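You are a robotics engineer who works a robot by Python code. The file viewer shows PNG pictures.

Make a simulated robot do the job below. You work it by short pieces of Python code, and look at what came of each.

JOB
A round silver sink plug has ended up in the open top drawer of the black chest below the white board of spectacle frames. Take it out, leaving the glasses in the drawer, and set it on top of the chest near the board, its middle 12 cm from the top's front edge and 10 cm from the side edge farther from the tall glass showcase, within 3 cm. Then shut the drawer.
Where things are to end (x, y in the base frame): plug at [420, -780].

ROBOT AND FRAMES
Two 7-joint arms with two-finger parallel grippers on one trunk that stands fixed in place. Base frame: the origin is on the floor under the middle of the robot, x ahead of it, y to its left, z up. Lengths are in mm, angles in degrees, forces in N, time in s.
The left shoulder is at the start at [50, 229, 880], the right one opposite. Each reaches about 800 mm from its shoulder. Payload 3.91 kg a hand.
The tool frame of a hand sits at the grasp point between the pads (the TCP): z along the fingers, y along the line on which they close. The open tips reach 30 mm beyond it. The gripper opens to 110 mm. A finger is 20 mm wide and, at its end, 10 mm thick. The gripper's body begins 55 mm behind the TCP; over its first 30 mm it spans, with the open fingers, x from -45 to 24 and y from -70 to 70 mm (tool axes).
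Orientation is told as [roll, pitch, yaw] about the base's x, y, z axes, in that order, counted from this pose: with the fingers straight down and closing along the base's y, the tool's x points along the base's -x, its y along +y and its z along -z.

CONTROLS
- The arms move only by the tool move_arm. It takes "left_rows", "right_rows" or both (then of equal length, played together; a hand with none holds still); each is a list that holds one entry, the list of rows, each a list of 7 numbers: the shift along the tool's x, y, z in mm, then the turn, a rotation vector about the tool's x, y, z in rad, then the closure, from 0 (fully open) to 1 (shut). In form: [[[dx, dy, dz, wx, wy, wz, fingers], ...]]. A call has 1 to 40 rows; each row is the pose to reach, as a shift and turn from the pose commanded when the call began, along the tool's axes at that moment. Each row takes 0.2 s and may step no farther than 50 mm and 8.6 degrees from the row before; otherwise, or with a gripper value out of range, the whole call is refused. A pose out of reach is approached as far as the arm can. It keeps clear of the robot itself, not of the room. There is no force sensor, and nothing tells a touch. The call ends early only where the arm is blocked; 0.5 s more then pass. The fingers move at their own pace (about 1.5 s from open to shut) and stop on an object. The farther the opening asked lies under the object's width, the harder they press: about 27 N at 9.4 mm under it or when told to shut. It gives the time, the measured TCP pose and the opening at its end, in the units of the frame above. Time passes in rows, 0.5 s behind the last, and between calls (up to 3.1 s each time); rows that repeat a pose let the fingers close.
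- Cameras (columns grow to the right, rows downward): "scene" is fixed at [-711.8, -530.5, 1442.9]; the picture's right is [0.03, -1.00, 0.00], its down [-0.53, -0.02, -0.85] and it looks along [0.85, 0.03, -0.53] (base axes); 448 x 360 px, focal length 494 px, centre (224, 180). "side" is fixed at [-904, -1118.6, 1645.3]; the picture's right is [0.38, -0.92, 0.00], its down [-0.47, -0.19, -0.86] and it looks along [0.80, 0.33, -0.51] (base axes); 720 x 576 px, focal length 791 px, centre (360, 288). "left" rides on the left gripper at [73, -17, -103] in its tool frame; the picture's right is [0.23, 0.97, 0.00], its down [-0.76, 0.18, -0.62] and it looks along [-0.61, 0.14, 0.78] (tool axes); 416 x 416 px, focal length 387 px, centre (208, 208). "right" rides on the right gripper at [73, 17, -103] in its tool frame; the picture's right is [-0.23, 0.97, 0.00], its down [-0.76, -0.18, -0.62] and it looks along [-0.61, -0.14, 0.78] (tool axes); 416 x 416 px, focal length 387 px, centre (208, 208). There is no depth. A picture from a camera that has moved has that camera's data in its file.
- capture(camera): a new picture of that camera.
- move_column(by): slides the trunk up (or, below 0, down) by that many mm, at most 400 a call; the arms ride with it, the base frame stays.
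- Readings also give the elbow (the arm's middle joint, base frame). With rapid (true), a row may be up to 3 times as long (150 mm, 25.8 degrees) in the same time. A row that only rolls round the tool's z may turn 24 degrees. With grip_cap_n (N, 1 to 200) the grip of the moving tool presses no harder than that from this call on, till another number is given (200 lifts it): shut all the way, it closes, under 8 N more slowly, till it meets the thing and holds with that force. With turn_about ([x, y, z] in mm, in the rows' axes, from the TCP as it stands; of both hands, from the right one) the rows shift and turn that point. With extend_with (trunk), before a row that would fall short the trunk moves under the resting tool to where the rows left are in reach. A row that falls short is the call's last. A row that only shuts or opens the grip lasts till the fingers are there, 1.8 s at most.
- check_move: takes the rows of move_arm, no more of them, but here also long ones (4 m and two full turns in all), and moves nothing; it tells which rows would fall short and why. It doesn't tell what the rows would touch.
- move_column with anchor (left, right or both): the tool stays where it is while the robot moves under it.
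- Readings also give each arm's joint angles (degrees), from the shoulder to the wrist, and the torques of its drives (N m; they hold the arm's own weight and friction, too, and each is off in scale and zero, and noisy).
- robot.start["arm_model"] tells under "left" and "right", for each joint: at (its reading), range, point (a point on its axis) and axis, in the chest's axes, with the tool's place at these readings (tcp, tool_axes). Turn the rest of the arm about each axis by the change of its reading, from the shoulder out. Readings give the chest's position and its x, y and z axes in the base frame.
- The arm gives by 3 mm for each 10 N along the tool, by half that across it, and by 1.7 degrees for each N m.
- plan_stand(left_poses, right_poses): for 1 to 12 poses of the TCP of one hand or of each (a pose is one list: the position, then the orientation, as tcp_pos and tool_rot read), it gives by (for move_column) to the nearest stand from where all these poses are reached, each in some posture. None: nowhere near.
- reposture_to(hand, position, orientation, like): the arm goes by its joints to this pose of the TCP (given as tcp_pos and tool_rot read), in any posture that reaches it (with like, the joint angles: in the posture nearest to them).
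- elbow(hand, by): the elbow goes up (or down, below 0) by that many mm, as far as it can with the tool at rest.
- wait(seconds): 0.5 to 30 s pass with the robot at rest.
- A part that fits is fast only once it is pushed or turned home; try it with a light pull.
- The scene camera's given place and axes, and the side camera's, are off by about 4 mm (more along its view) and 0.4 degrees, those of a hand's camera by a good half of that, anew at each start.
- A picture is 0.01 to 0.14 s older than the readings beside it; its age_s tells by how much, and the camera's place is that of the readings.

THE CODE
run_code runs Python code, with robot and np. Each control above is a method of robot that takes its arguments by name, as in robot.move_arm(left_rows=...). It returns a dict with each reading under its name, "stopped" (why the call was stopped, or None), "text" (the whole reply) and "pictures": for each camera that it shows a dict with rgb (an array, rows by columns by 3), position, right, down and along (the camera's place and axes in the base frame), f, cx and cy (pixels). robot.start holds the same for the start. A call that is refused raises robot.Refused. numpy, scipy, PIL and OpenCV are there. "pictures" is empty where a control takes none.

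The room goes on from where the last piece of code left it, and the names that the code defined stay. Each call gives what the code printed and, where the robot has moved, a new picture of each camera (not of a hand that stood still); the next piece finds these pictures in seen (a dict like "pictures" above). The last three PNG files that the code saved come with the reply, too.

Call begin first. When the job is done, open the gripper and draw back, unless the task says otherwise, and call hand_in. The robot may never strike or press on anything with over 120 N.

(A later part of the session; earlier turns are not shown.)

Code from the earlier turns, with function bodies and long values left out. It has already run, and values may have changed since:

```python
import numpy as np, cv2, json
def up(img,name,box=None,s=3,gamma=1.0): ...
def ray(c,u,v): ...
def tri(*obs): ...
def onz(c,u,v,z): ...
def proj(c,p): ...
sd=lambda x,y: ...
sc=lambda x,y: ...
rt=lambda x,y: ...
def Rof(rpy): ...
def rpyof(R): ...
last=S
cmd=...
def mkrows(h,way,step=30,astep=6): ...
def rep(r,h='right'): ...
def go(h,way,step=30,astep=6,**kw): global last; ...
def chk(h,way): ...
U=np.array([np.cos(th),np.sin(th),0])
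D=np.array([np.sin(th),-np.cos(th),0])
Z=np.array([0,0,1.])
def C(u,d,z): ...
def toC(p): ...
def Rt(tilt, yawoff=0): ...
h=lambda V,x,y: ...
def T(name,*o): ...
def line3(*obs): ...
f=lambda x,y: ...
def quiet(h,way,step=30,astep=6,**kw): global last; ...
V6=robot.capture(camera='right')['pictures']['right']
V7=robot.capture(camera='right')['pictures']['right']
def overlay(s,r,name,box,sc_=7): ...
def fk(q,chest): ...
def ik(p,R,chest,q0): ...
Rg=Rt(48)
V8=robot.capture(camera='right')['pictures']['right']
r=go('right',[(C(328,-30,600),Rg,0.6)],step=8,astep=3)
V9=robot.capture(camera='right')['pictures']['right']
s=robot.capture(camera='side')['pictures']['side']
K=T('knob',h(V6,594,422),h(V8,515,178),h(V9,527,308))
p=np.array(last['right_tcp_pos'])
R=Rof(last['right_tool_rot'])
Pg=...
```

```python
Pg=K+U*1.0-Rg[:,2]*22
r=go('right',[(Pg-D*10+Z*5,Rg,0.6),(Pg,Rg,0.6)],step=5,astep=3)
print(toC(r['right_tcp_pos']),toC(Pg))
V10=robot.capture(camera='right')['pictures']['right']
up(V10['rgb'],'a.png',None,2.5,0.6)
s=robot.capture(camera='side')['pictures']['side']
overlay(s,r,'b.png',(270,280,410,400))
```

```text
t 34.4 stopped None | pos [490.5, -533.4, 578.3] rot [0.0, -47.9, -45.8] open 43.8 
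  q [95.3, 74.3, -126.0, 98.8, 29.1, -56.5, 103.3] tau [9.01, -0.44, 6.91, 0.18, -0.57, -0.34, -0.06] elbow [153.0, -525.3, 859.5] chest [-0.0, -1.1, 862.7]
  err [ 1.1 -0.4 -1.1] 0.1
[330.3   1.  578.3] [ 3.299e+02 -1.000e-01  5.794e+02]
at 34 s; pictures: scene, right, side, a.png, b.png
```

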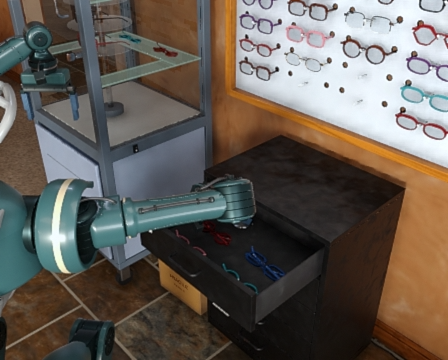

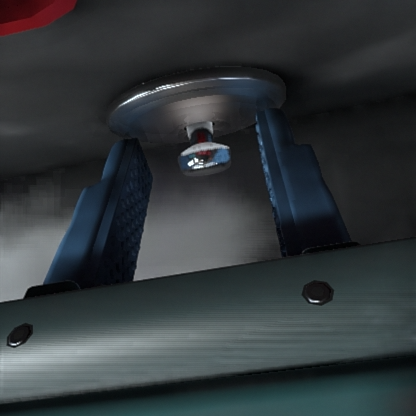

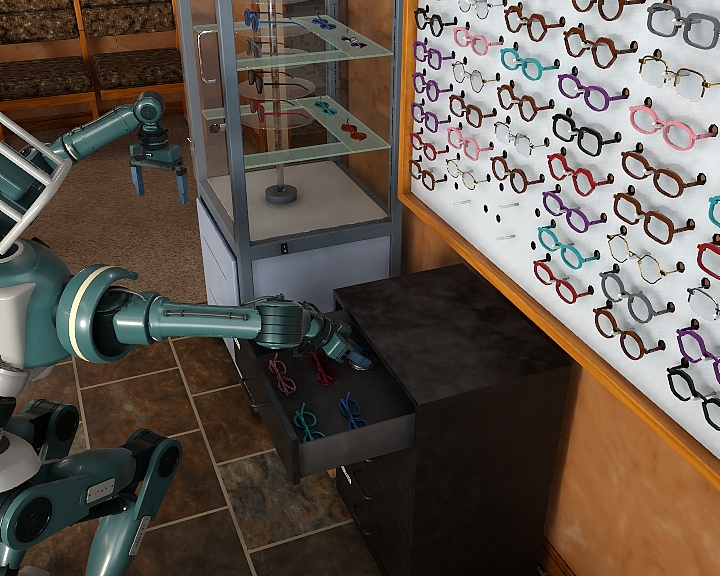

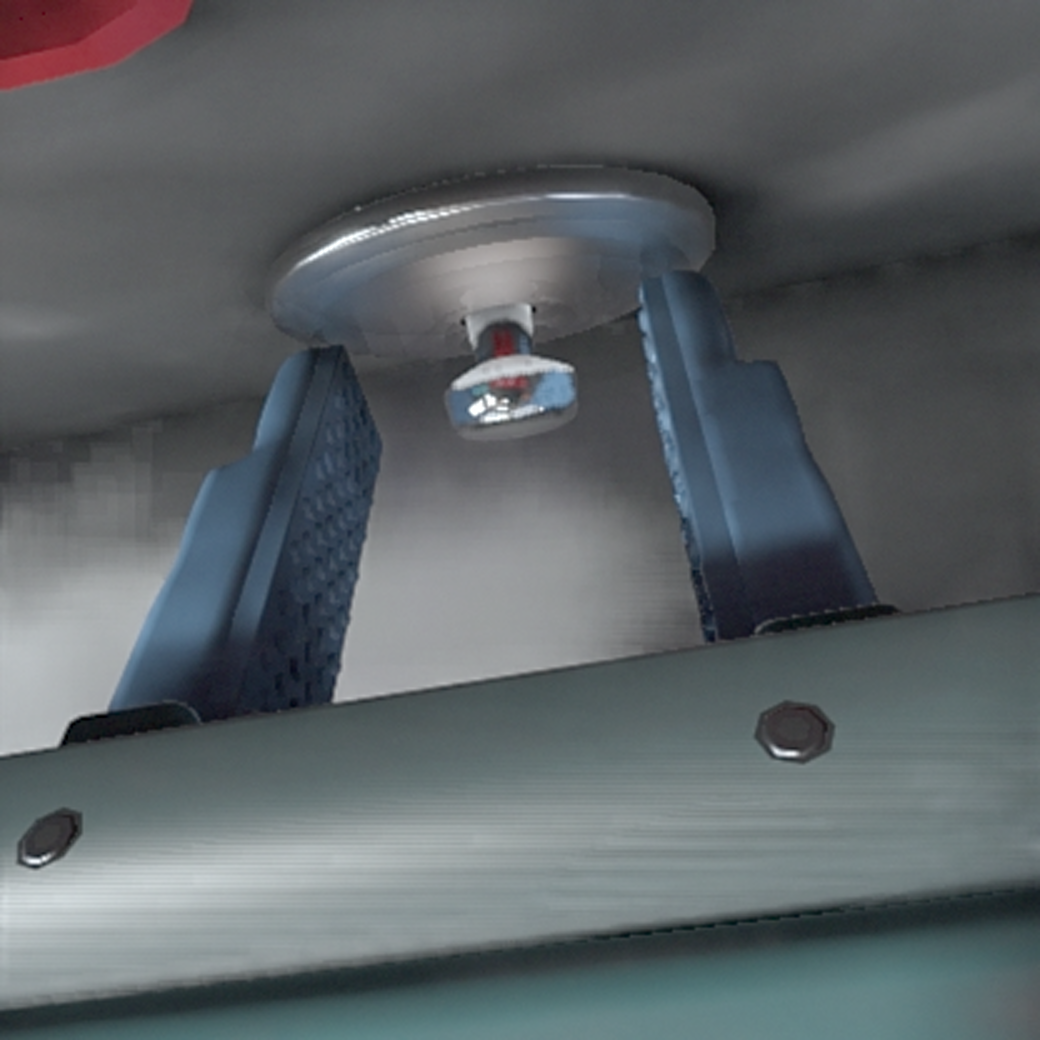

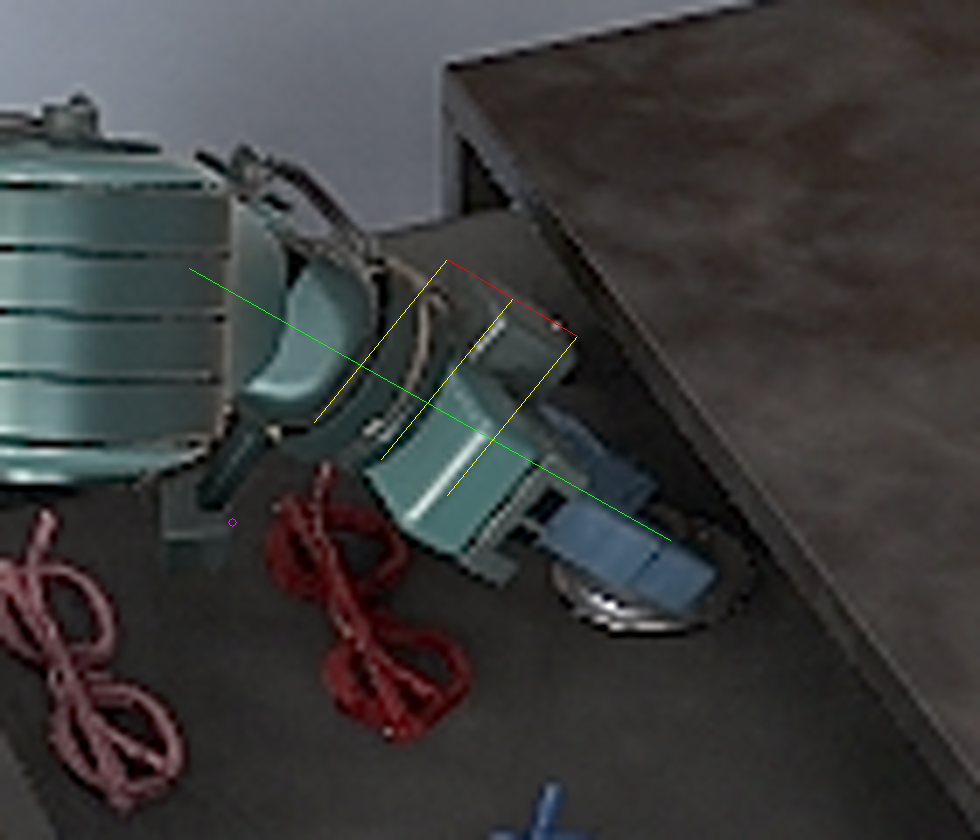

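```python
print('head width',132/2.5/387*((K-V10['position'])@V10['along']), proj(V10,K)*2.5)
r=go('right',[(None,None,0.75)])
r=go('right',[(None,None,1.0)])
V11=robot.capture(camera='right')['pictures']['right']
up(V11['rgb'],'a.png',None,2.5,0.6)
Zgrasp=r['right_tcp_pos'][2]
```

```text
head width 19.764422077519377 [516.16898285 399.42273897]
t 34.9 stopped None | pos [490.6, -533.8, 579.3] rot [0.1, -48.0, -45.8] open 27.8 
  q [95.3, 74.3, -126.0, 98.8, 29.1, -56.5, 103.2] tau [9.28, -0.46, 6.71, -0.01, -0.52, -0.33, -0.07] elbow [153.0, -525.3, 859.5] chest [-0.2, -0.9, 863.0]
  err [ 1.2 -0.8 -0.1] 0.1
t 35.7 stopped None | pos [490.6, -533.8, 579.6] rot [0.0, -48.0, -45.8] open 19.3 
  q [95.3, 74.3, -126.0, 98.8, 29.1, -56.5, 103.2] tau [8.39, -1.04, 6.45, -0.22, -0.57, -0.31, -0.01] elbow [153.0, -525.3, 859.5] chest [-0.2, -0.9, 863.0]
  err [ 1.2 -0.8  0.2] 0.0
at 36 s; pictures: scene, right, side, a.png
```

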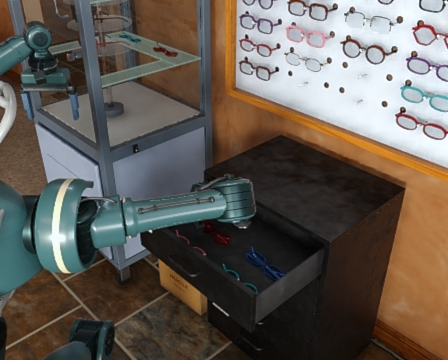

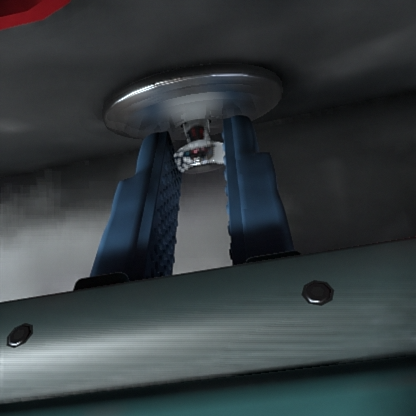

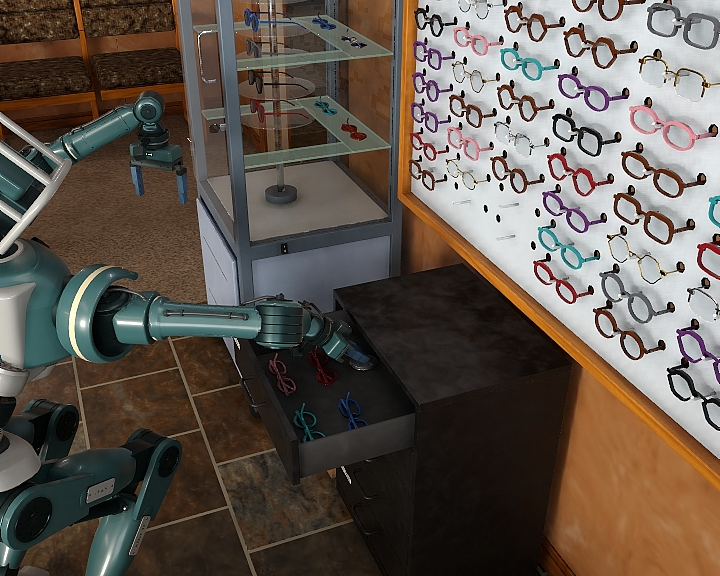

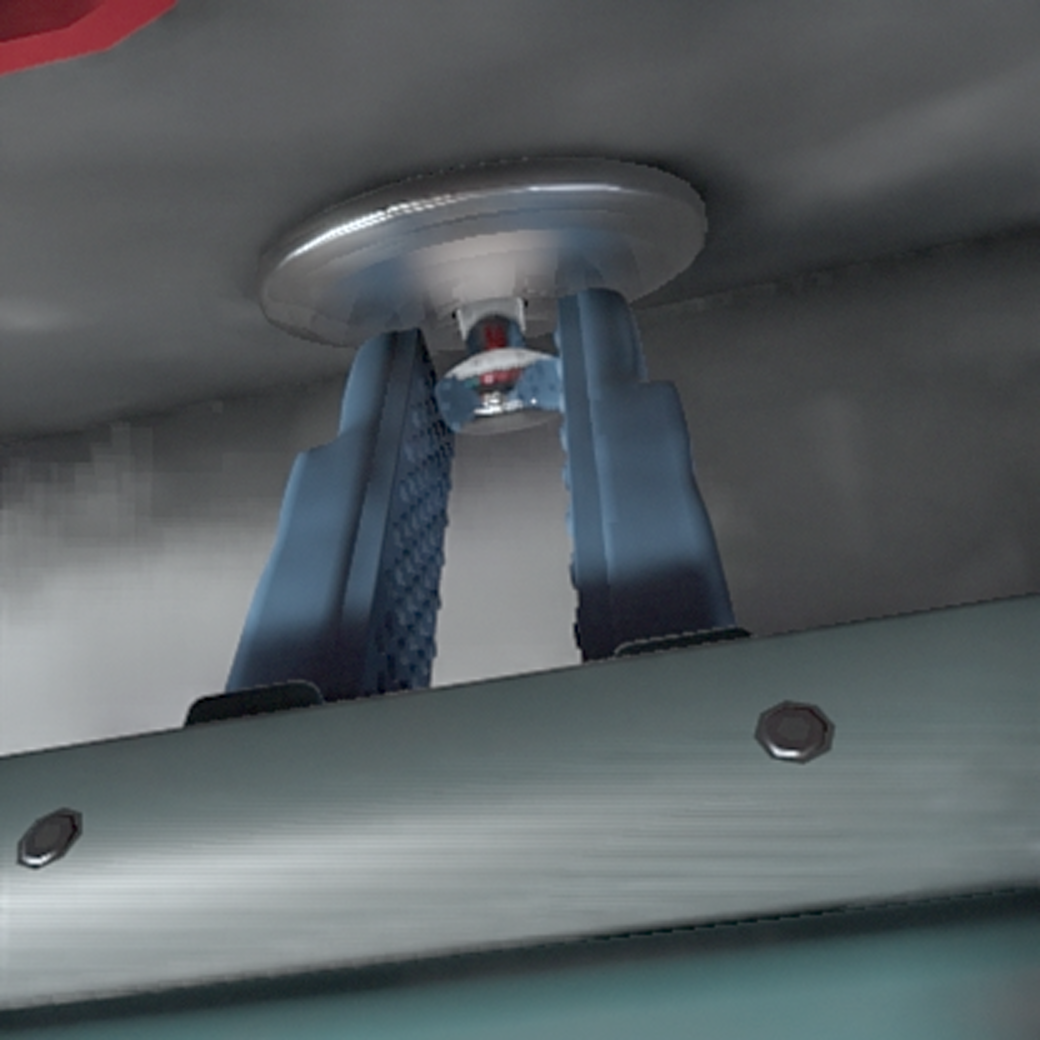

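```python
r=go('right',[(C(330,-4,591),Rg,1.0),(C(330,-28,622),Rg,1.0)],step=6,astep=3)
V12=robot.capture(camera='right')['pictures']['right']
up(V12['rgb'],'a.png',None,2.5,0.6)
```

```text
t 38.0 stopped None | pos [471.0, -511.9, 621.3] rot [0.0, -47.9, -45.8] open 19.3 
  q [99.7, 80.2, -121.9, 109.0, 31.7, -65.1, 97.3] tau [8.36, -1.16, 7.59, 0.24, -0.65, -0.29, -0.06] elbow [121.2, -533.9, 861.9] chest [-0.4, -0.2, 858.7]
  err [ 0.9  1.  -0.7] 0.1
at 38 s; pictures: scene, right, side, a.png
```

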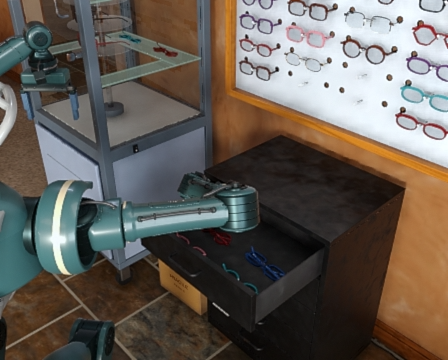

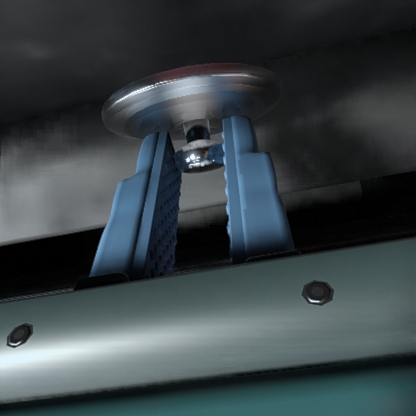

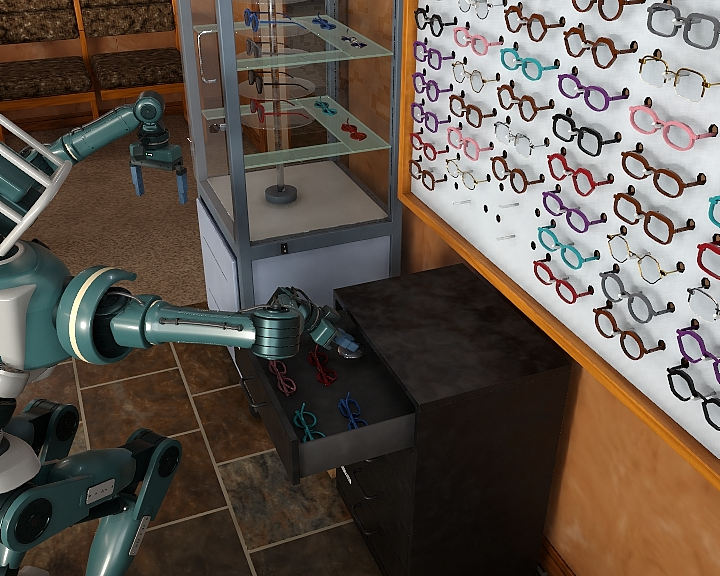

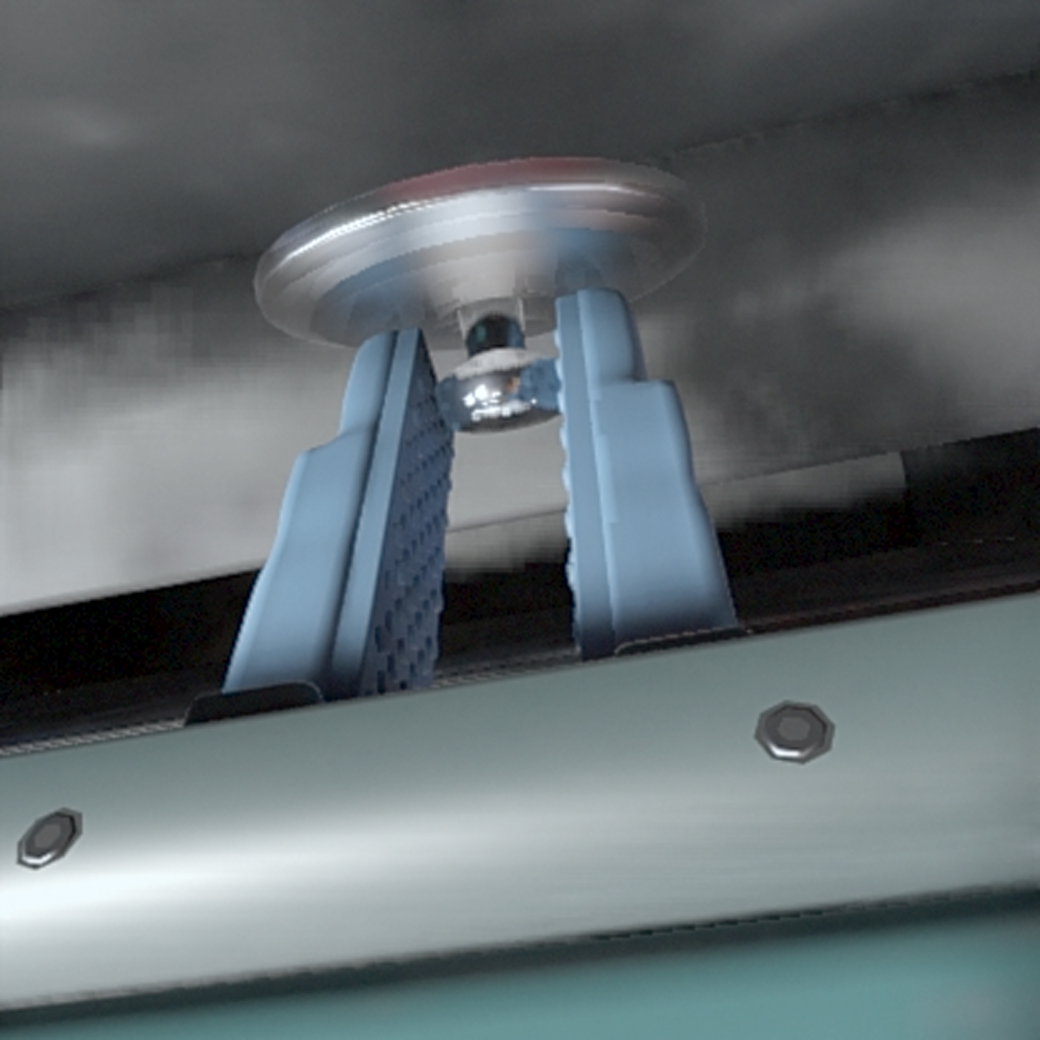

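```python
for V,px in ((V10,(478,172)),(V9,(500,113)),(V11,(470,163))):
    o,dv=ray(V,*f(*px)); 
    for rad in (31,34):
        t=((16.3-rad)-toC(o)[1])/(dv@D); print(rad,toC(o+dv*t),end=' ')
    print()
r=go('right',[(C(330,-72,655),Rg,1.0),(C(330,-75,760),Rg,1.0)],step=12,astep=3)
Tg=np.array([419.,-779,0])-D*16.3
print(toC(Tg))
chk('right',[(C(220,-20,760),Rg,1.0),(Tg+Z*750,Rg,1.0),(Tg+Z*703,Rg,1.0)])
```

```text
31 [332.9 -14.7 543.1] 34 [333.2 -17.7 544.5] 
31 [332.6 -14.7 543.7] 34 [332.9 -17.7 545.2] 
31 [333.  -14.7 543.4] 34 [333.4 -17.7 544.8] 
t 41.2 stopped None | pos [438.2, -480.0, 760.6] rot [0.0, -47.9, -45.8] open 19.3 
  q [111.0, 87.0, -105.9, 122.9, 46.3, -86.2, 81.7] tau [6.59, -3.81, 7.18, -0.4, -0.9, -0.06, 0.02] elbow [88.0, -536.1, 868.3] chest [-0.4, -0.2, 858.7]
  err [ 0.9 -0.8  0.6] 0.1
[107.9 110.9   0. ]
every row is in reach
at 41 s; pictures: scene, right, side
```

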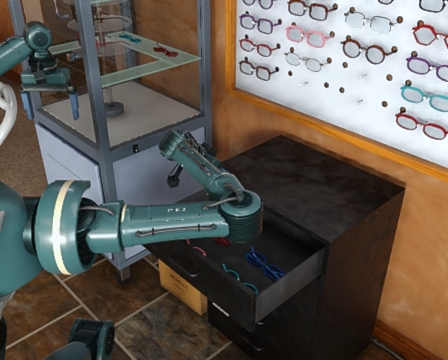

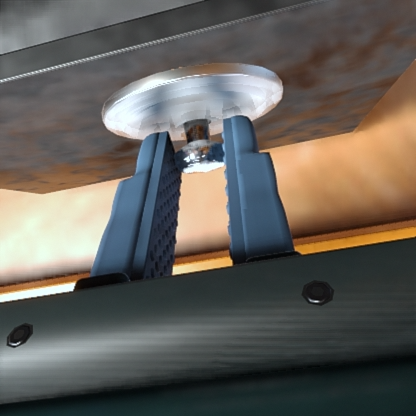

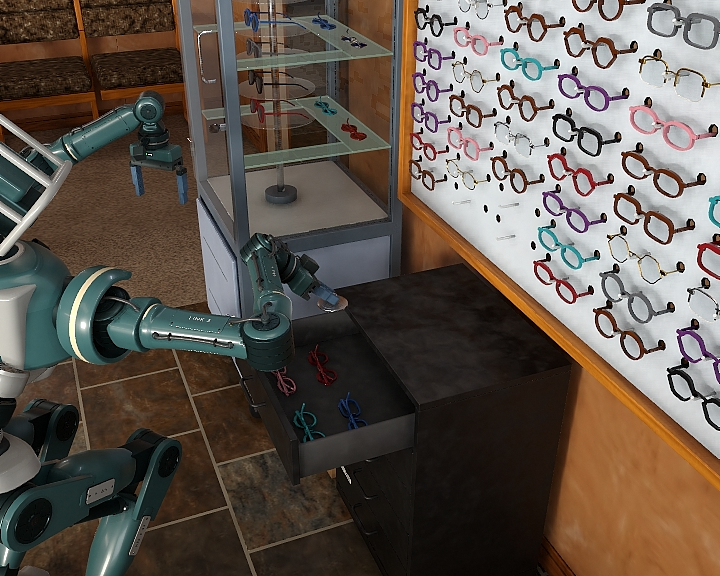

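```python
r=go('right',[(C(220,10,760),Rg,1.0)],step=15,astep=3)
if r['right_elbow'][2]>790:
    r=go('right',[(Tg+Z*735,Rg,1.0)],step=15,astep=3)
V13=robot.capture(camera='right')['pictures']['right']
up(V13['rgb'],'a.png',None,2.5,0.7)
```

```text
t 43.7 stopped None | pos [417.9, -616.6, 759.4] rot [0.2, -48.1, -45.8] open 19.3 
  q [108.5, 99.3, -100.9, 107.2, 49.7, -70.0, 58.4] tau [4.25, -3.79, 7.96, 0.36, -0.78, 0.38, 0.01] elbow [22.7, -540.9, 845.8] chest [-0.4, -0.2, 858.7]
  err [ 0.2  0.2 -0.6] 0.22
t 46.3 stopped None | pos [409.0, -768.4, 734.5] rot [0.1, -47.9, -45.8] open 19.3 
  q [103.2, 96.1, -100.8, 74.5, 64.2, -49.2, 33.0] tau [4.45, -3.52, 7.56, 0.46, -0.41, 0.6, 0.03] elbow [38.4, -539.0, 852.0] chest [-0.4, -0.2, 858.7]
  err [ 1.4 -1.1 -0.5] 0.14
at 46 s; pictures: scene, right, side, a.png
```

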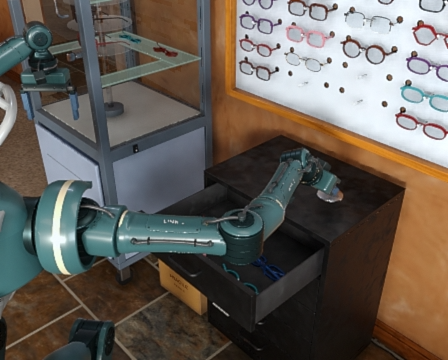

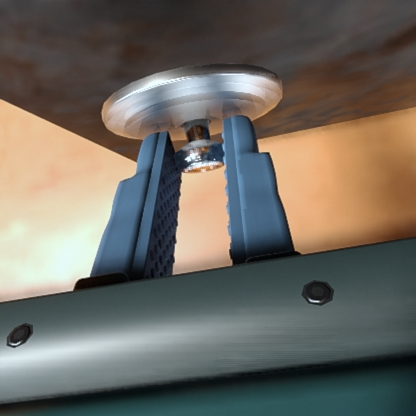

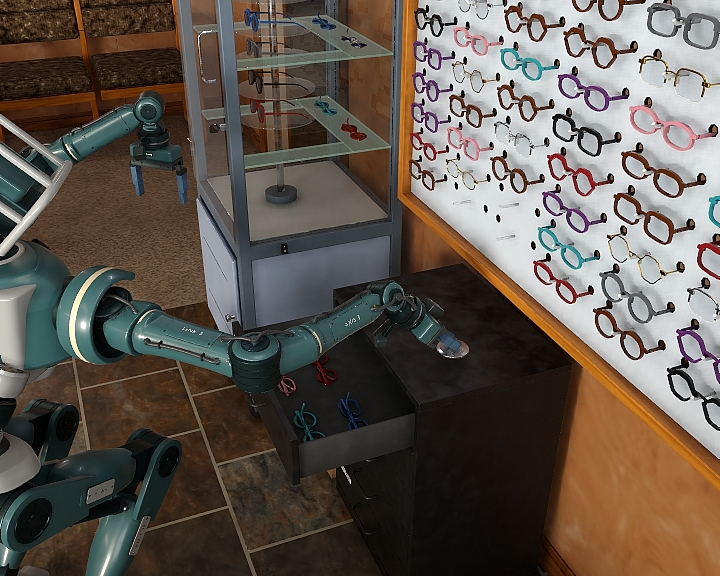

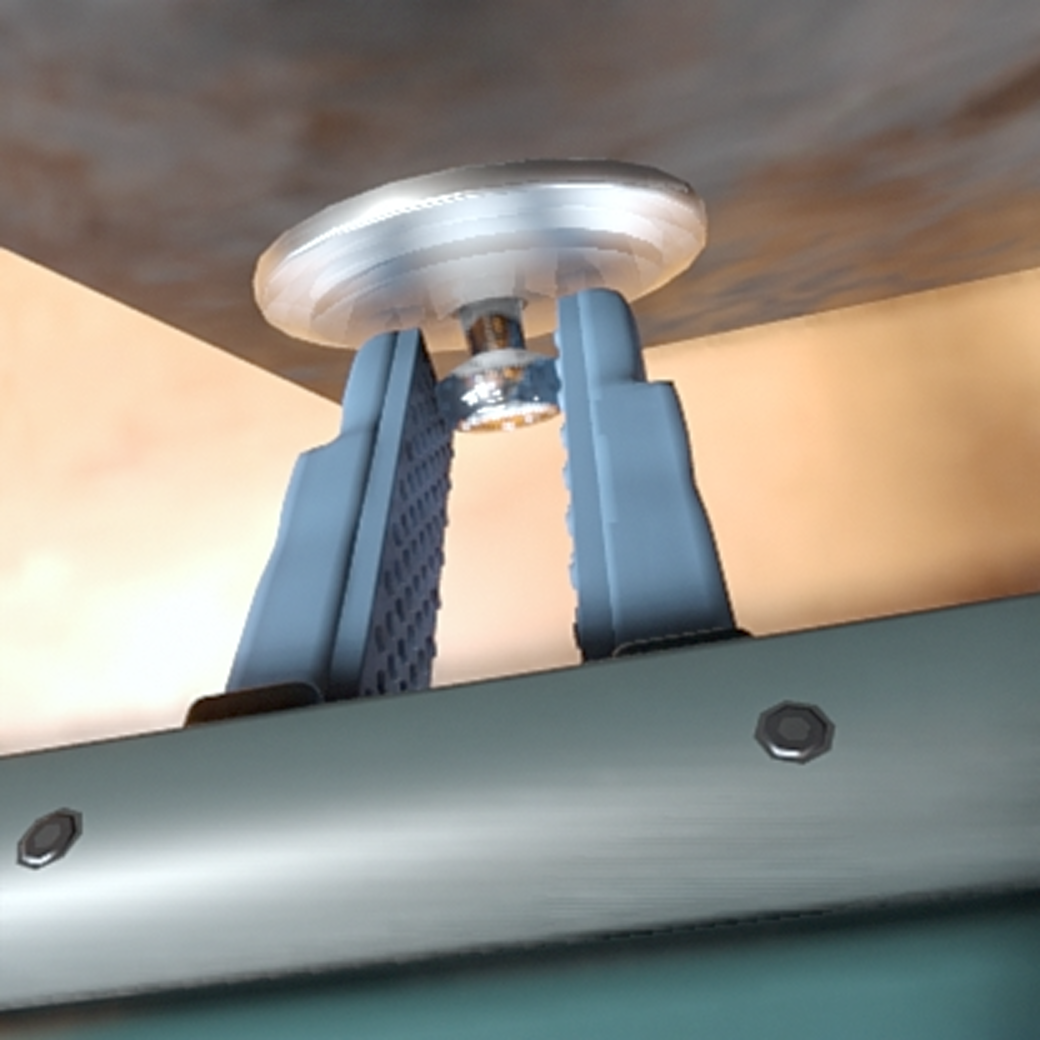

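```python
print('side edge',toC(onz(V13,*f(0,248),664)),toC(onz(V13,*f(338,403),664)))
r=go('right',[(Tg+Z*709,Rg,1.0)],step=6,astep=3)
for z in (706,704,702.5,701,699.5):
    r=quiet('right',[(Tg+Z*z,Rg,1.0)],step=4)
    print(z,r['right_tcp_pos'],r['right_tool_rot'],r['right_joint torques'],r['right_opening'])
    if r['right_tcp_pos'][2]-z>1.5: break
V14=robot.capture(camera='right')['pictures']['right']
up(V14['rgb'],'a.png',None,2.5,0.7)
```

```text
side edge [  5.5 160.2 664. ] [  9.5 349.5 664. ]
t 47.7 stopped None | pos [407.8, -767.7, 707.6] rot [0.2, -47.9, -45.9] open 19.3 
  q [100.4, 96.0, -103.4, 74.5, 63.8, -44.6, 36.1] tau [4.63, -2.6, 7.42, 0.09, -0.27, 0.6, -0.07] elbow [35.6, -537.7, 851.2] chest [-0.4, -0.2, 858.7]
  err [ 0.2 -0.4 -1.4] 0.17
706 [407.7, -767.9, 703.8] [0.0, -48.0, -45.9] [4.41, -2.87, 7.72, -0.3, -0.41, 0.64, 0.02] 19.3
704 [408.1, -768.8, 703.3] [0.1, -48.0, -45.9] [4.36, -2.97, 7.5, -0.38, -0.24, 0.69, -0.05] 19.3
702.5 [408.8, -768.1, 701.7] [0.1, -47.9, -45.8] [4.32, -2.6, 7.51, 0.02, -0.4, 0.64, -0.01] 19.3
701 [408.9, -768.0, 701.6] [0.1, -48.0, -45.9] [3.99, -2.88, 6.77, -0.26, -0.36, 0.51, 0.02] 19.3
699.5 [408.8, -767.9, 701.5] [-0.1, -48.1, -45.8] [2.91, -2.18, 5.31, 0.46, 0.04, 0.25, 0.07] 19.3
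at 50 s; pictures: scene, right, side, a.png
```

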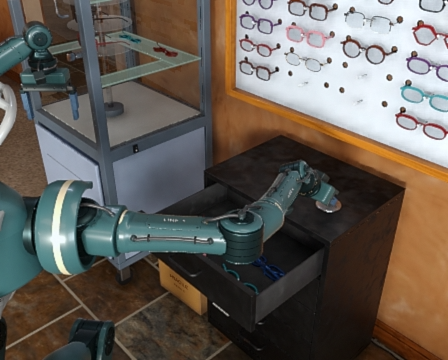

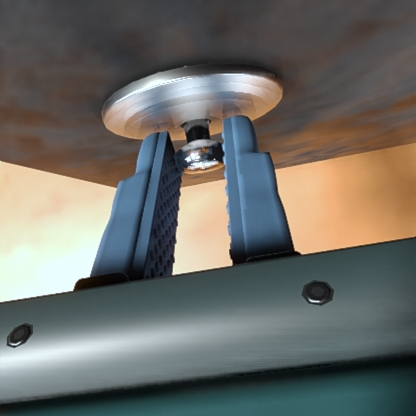

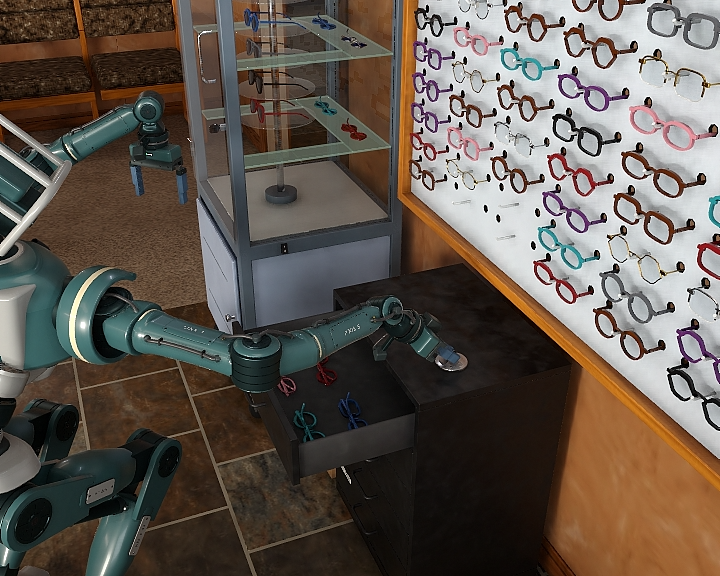

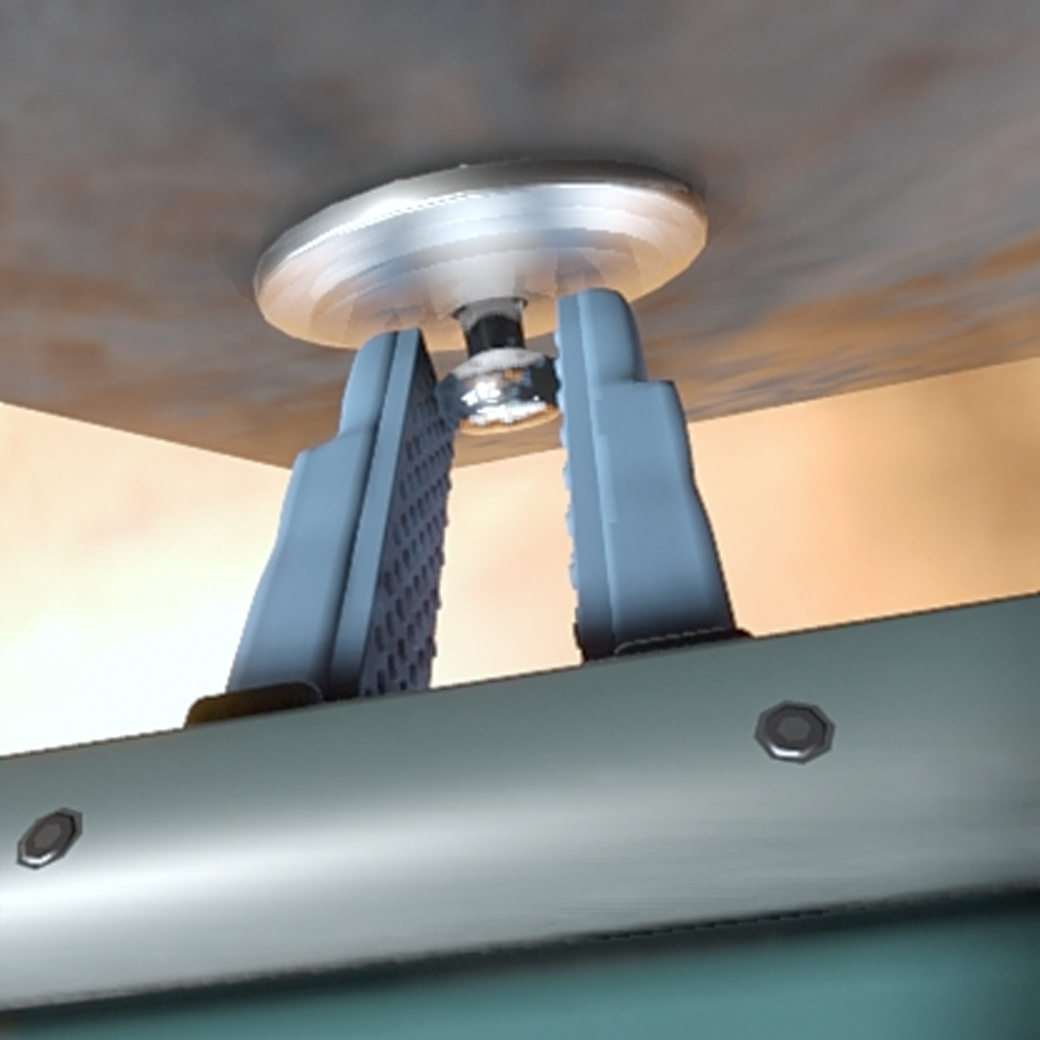

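```python
r=quiet('right',[(Tg+Z*701.5,Rg,1.0)])
r=go('right',[(None,None,0.55)])
r=go('right',[(Tg+Z*730-D*15,Rg,0.55)],step=8)
r=go('right',[(C(108,30,800),Rt(10),0.0)],step=15,astep=4)
V15=robot.capture(camera='right')['pictures']['right']
up(V15['rgb'],'a.png',None,2.5,0.7)
```

```text
t 51.4 stopped None | pos [408.3, -767.6, 700.2] rot [-0.1, -48.1, -45.7] open 49.3 
  q [99.4, 96.0, -104.1, 74.6, 63.3, -43.0, 37.3] tau [4.88, -2.9, 7.47, -0.26, -0.29, 0.47, -0.06] elbow [38.2, -537.7, 853.1] chest [-0.4, -0.2, 858.7]
  err [ 0.7 -0.3 -1.3] 0.12
t 52.7 stopped None | pos [397.5, -756.4, 729.9] rot [-0.1, -48.1, -45.8] open 49.3 
  q [101.0, 99.0, -99.4, 79.7, 61.9, -49.3, 36.2] tau [4.49, -2.81, 7.53, 0.13, -0.25, 0.45, -0.05] elbow [20.4, -541.0, 851.6] chest [-0.4, -0.2, 858.7]
  err [ 0.3  0.2 -0.1] 0.14
t 55.1 stopped None | pos [353.1, -710.2, 800.1] rot [-0.2, -9.7, -45.7] open 110.1 
  q [108.9, 84.8, -83.5, 58.6, 74.7, -103.1, 16.3] tau [6.04, -4.52, 5.66, 1.07, -0.14, -0.02, -0.08] elbow [93.7, -536.0, 878.5] chest [-0.3, -0.2, 858.7]
  err [ 1.8 -1.   0.1] 0.36
at 55 s; pictures: scene, right, side, a.png
```

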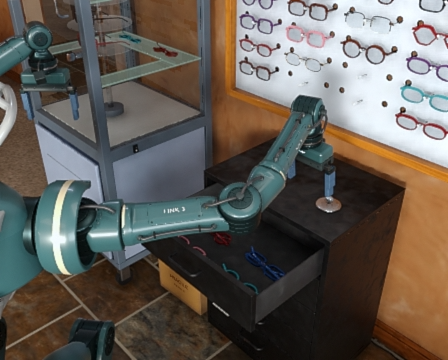

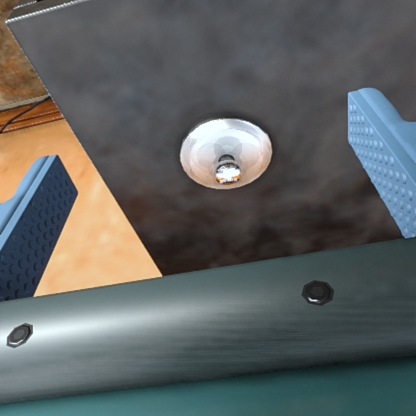

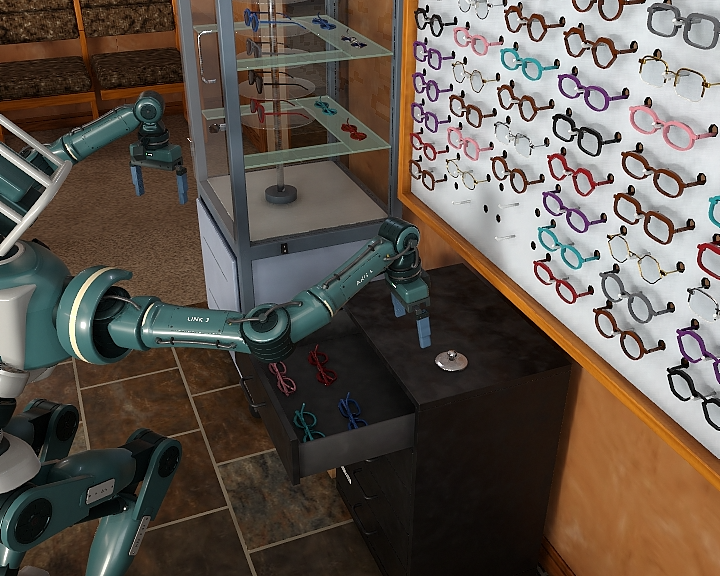

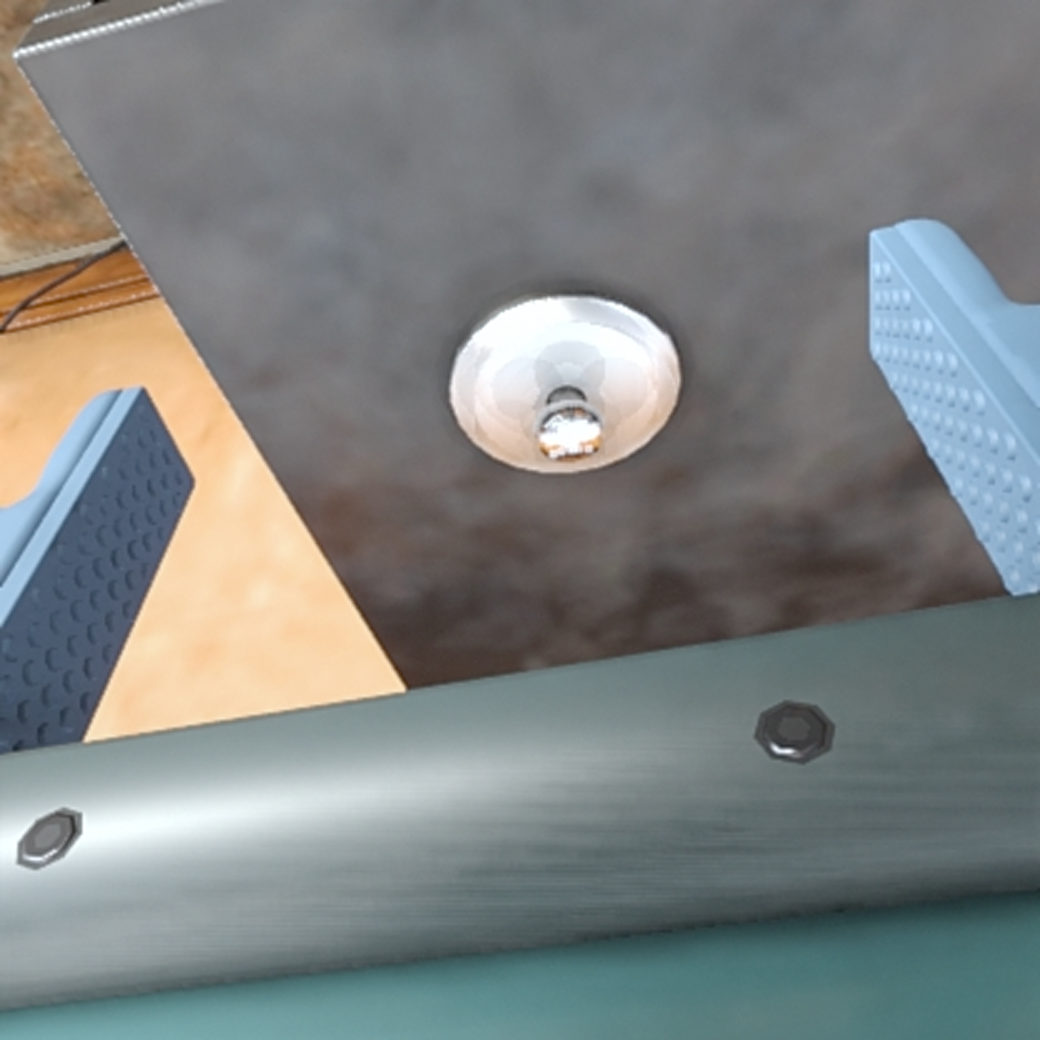

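```python
cn=onz(V15,*f(15,55),664); e1=onz(V15,*f(225,0),664); e2=onz(V15,*f(407,690),664)
pk=onz(V15,*f(570,433),664+23.3); pd_=onz(V15,*f(565,385),668)
print('corner',cn,toC(cn),toC(e1),toC(e2),'plug',pk,pd_,toC(pk))
b=(e2-cn);b/=np.linalg.norm(b);a=np.cross(Z,b)
print('from front',(pk-cn)@b,'from side',(pk-cn)@a)
Rp=Rt(35)
for cz in (860,960,1010):
  for dd in (-300,-20):
    q,e=ik(C(330,dd,625),Rp,np.array([0,0,cz]),np.array(last['right_joint angles']));_,_,pts=fk(q,np.array([0,0,cz]))
    print(cz,dd,np.round(q),round(e,1),'elbow',toC(pts[3]),'wrist',pts[5].round())
chk('right',[(C(250,-150,800),Rt(25),1.0),(C(330,-305,730),Rp,1.0),(C(330,-305,625),Rp,1.0),(C(330,-20,625),Rp,1.0)])
```

```text
corner [ 260.6 -764.8  664. ] [  4.2   6.6 664. ] [ 54.3   6.9 664. ] [  7.  281.1 664. ] plug [ 419.  -782.5  687.3] [ 418.  -781.3  668. ] [105.4 129.7 687.3]
from front 124.13624911189025 from side 99.97020384309879
860 -300 [  37.   67.  -57.  144.   38. -114.  111.] 43.2 elbow [  97.8 -261.5  756.3] wrist [ 259. -231.  772.]
860 -20 [ 83.  80. -97. 102.  51. -67.  79.] 0.0 elbow [  67.3 -258.   849.2] wrist [ 400. -441.  781.]
960 -300 [  54.   71. -104.  142.   15.  -94.  130.] 0.0 elbow [  95.  -253.2  885.2] wrist [ 204. -240.  781.]
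960 -20 [ 68.  74. -97.  94.  42. -56.  89.] 0.0 elbow [  91.3 -247.8  919.4] wrist [ 400. -441.  781.]
1010 -300 [  46.   67. -104.  134.    9.  -90.  132.] 0.0 elbow [ 104.8 -257.   909.4] wrist [ 204. -240.  781.]
1010 -20 [ 60.  70. -94.  87.  37. -51.  93.] 0.0 elbow [ 106.9 -245.2  945.3] wrist [ 400. -441.  781.]
right hand would fall short: row 3, 4, 5, 6 (row 3: joint 4 at its end (1 is at the shoulder); short by 4.0 mm and 0.0 degrees; another posture of the arm reaches the last pose; with extend_with the robot looks for a place from which the rows are in reach)
at 55 s; pictures: scene, side
```

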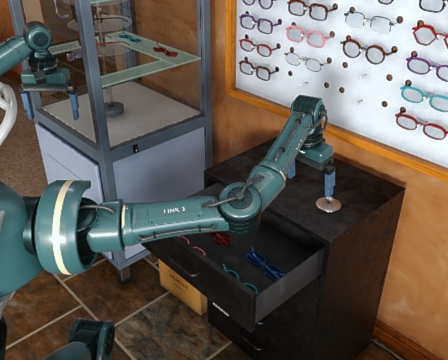

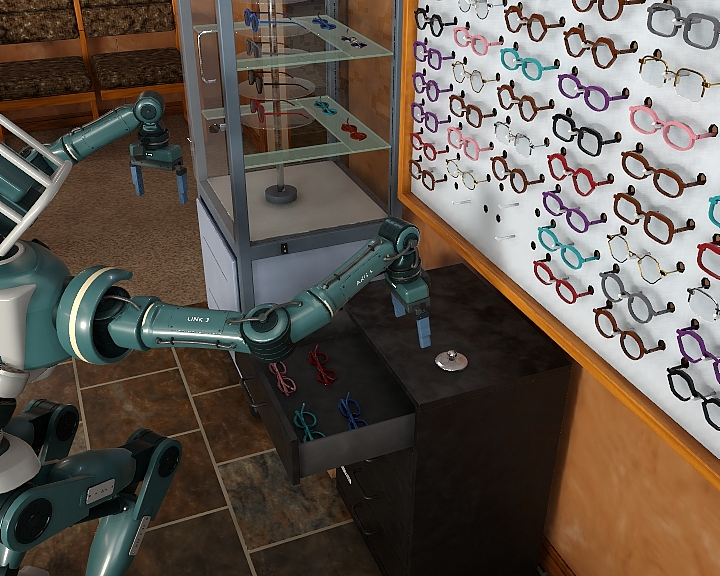

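```python
r=go('right',[(C(150,-20,800),Rt(20),0.5),(C(300,-140,750),Rt(20),1.0)],step=20,astep=4)
c0=r['chest position'][2]; p0=np.array(r['right_tcp_pos'])
r=robot.move_column(by=100); rep(r); last=r
print('left',r['left_tcp_pos'])
cmd['right'][0]=cmd['right'][0]+Z*(r['right_tcp_pos'][2]-p0[2])
chk('right',[(C(330,-200,740),Rt(15),1.0),(C(330,-300,700),Rt(15),1.0),(C(330,-300,628),Rt(15),1.0),(C(330,-150,625),Rp,1.0),(C(330,-20,625),Rp,1.0)])
```

```text
t 58.3 stopped None | pos [370.2, -453.2, 749.5] rot [-0.3, -20.1, -45.9] open 0.3 
  q [98.3, 91.0, -84.5, 121.1, 77.3, -96.9, 73.5] tau [5.22, -1.3, 6.87, -0.85, -0.22, 0.01, -0.04] elbow [64.8, -538.8, 862.6] chest [-0.4, -0.2, 858.7]
  err [-0.3  0.3 -0.5] 0.36
t 60.1 stopped None | pos [371.2, -453.3, 848.0] rot [-0.3, -20.1, -45.9] open 0.3 
  q [99.8, 91.1, -85.8, 121.1, 77.5, -97.0, 73.4] tau [5.8, -2.16, 6.8, -1.08, -0.26, -0.09, -0.09] elbow [63.4, -537.5, 962.6] chest [-0.1, 0.1, 958.1]
left [487.5, -39.1, 1013.9]
right hand would fall short: row 3 (row 3: joint 4 at its end (1 is at the shoulder); short by 13.0 mm and 0.0 degrees; another posture of the arm reaches the last pose; with extend_with the robot looks for a place from which the rows are in reach)
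at 60 s; pictures: scene, right, left, side
```

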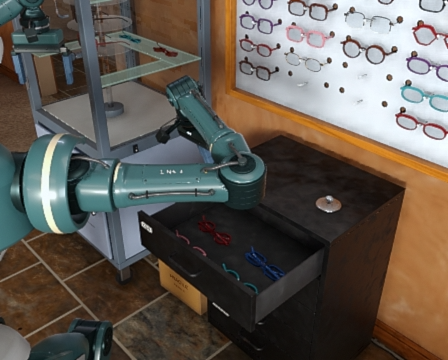

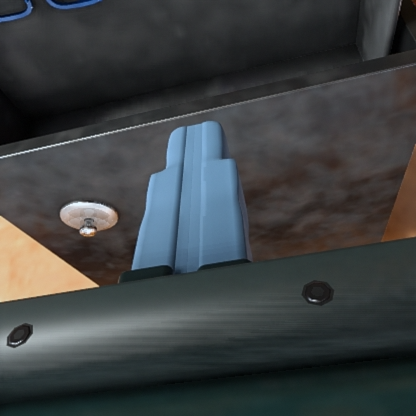

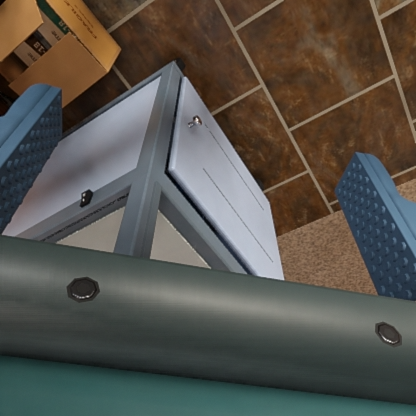

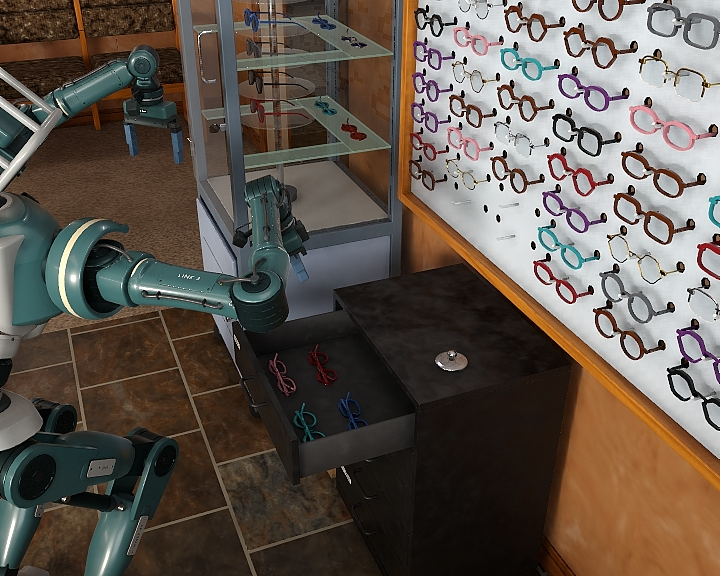

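```python
way=[(C(330,-200,730),Rt(5),1.0),(C(332,-290,695),Rt(4),1.0),(C(332,-290,634),Rt(4),1.0)]
c=chk('right',way+[(C(332,-240,634),Rt(8),1.0),(C(332,-120,625),Rp,1.0),(C(332,-20,625),Rp,1.0)])
if 'every row is in reach' in c['text']:
    r=go('right',way[:2],step=15,astep=3)
    print(toC(r['right_tcp_pos']))
```

```text
every row is in reach
t 63.8 stopped None | pos [287.9, -323.3, 696.7] rot [0.0, -3.9, -45.9] open 0.3 
  q [79.8, 86.5, -97.4, 138.2, 72.5, -79.5, 99.7] tau [4.62, 1.31, 5.52, 0.84, 0.07, -0.1, -0.07] elbow [87.1, -536.0, 947.8] chest [-0.0, 0.1, 958.1]
  err [-0.9  0.3  1.7] 0.14
[ 331.6 -290.9  696.7]
at 64 s; pictures: scene, right, side
```

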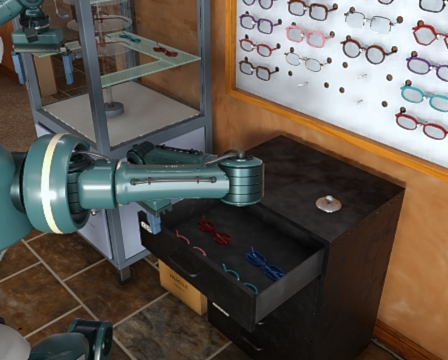

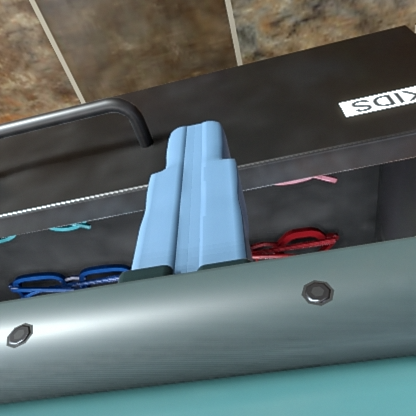

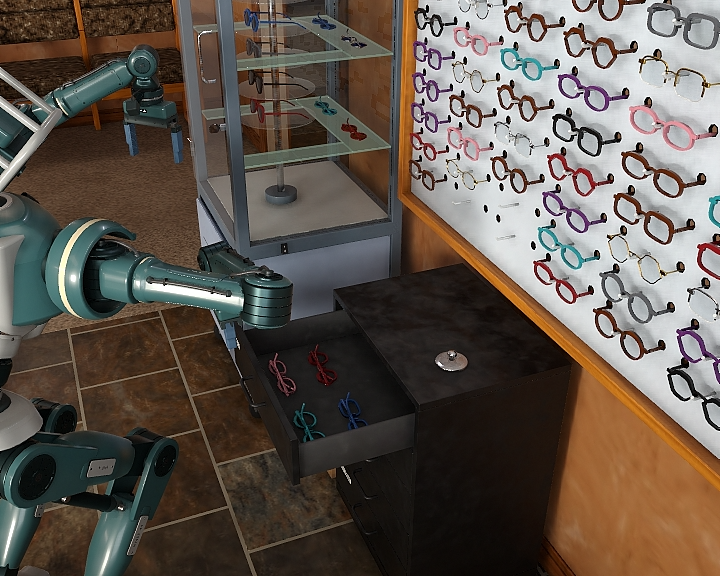

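```python
r=go('right',[(C(332,-290,634),Rt(4),1.0)],step=12,astep=3)
r=go('right',[(C(332,-255,634),Rt(8),1.0)],step=4,astep=3)
lag=toC(r['right_tcp_pos'])[1]+255; print('lag',lag)
if abs(lag)<4.5:
    r=go('right',[(C(332,-140,626),Rp,1.0)],step=6,astep=3)
    print(toC(r['right_tcp_pos']))
```

```text
t 65.6 stopped None | pos [288.6, -323.7, 635.4] rot [-0.1, -3.8, -45.9] open 0.3 
  q [71.5, 82.2, -102.3, 133.1, 62.3, -70.8, 102.5] tau [5.71, 3.1, 5.55, 2.22, 0.04, -0.15, -0.07] elbow [104.7, -532.1, 932.8] chest [-0.0, 0.1, 958.1]
  err [-0.2 -0.1  1.4] 0.25
t 67.7 stopped None | pos [311.8, -346.8, 633.6] rot [-0.1, -7.3, -45.8] open 0.3 
  q [75.3, 82.4, -105.3, 129.2, 60.7, -69.8, 99.8] tau [7.5, 2.73, 7.16, -0.04, -1.03, -0.17, -0.04] elbow [111.1, -534.5, 940.0] chest [-0.1, -0.1, 958.7]
  err [-1.4  1.9 -0.4] 0.71
lag -2.3999999999999773
t 72.2 stopped None | pos [392.5, -429.0, 627.0] rot [-0.2, -34.4, -45.6] open 0.3 
  q [70.7, 78.9, -105.4, 119.2, 30.8, -68.8, 107.8] tau [7.77, 3.95, 7.41, -0.28, -1.5, -0.43, -0.02] elbow [121.4, -529.0, 931.2] chest [-0.1, -0.1, 958.7]
  err [-0.9  2.2  1. ] 0.63
[ 332.9 -142.2  627. ]
at 72 s; pictures: scene, right, side
```

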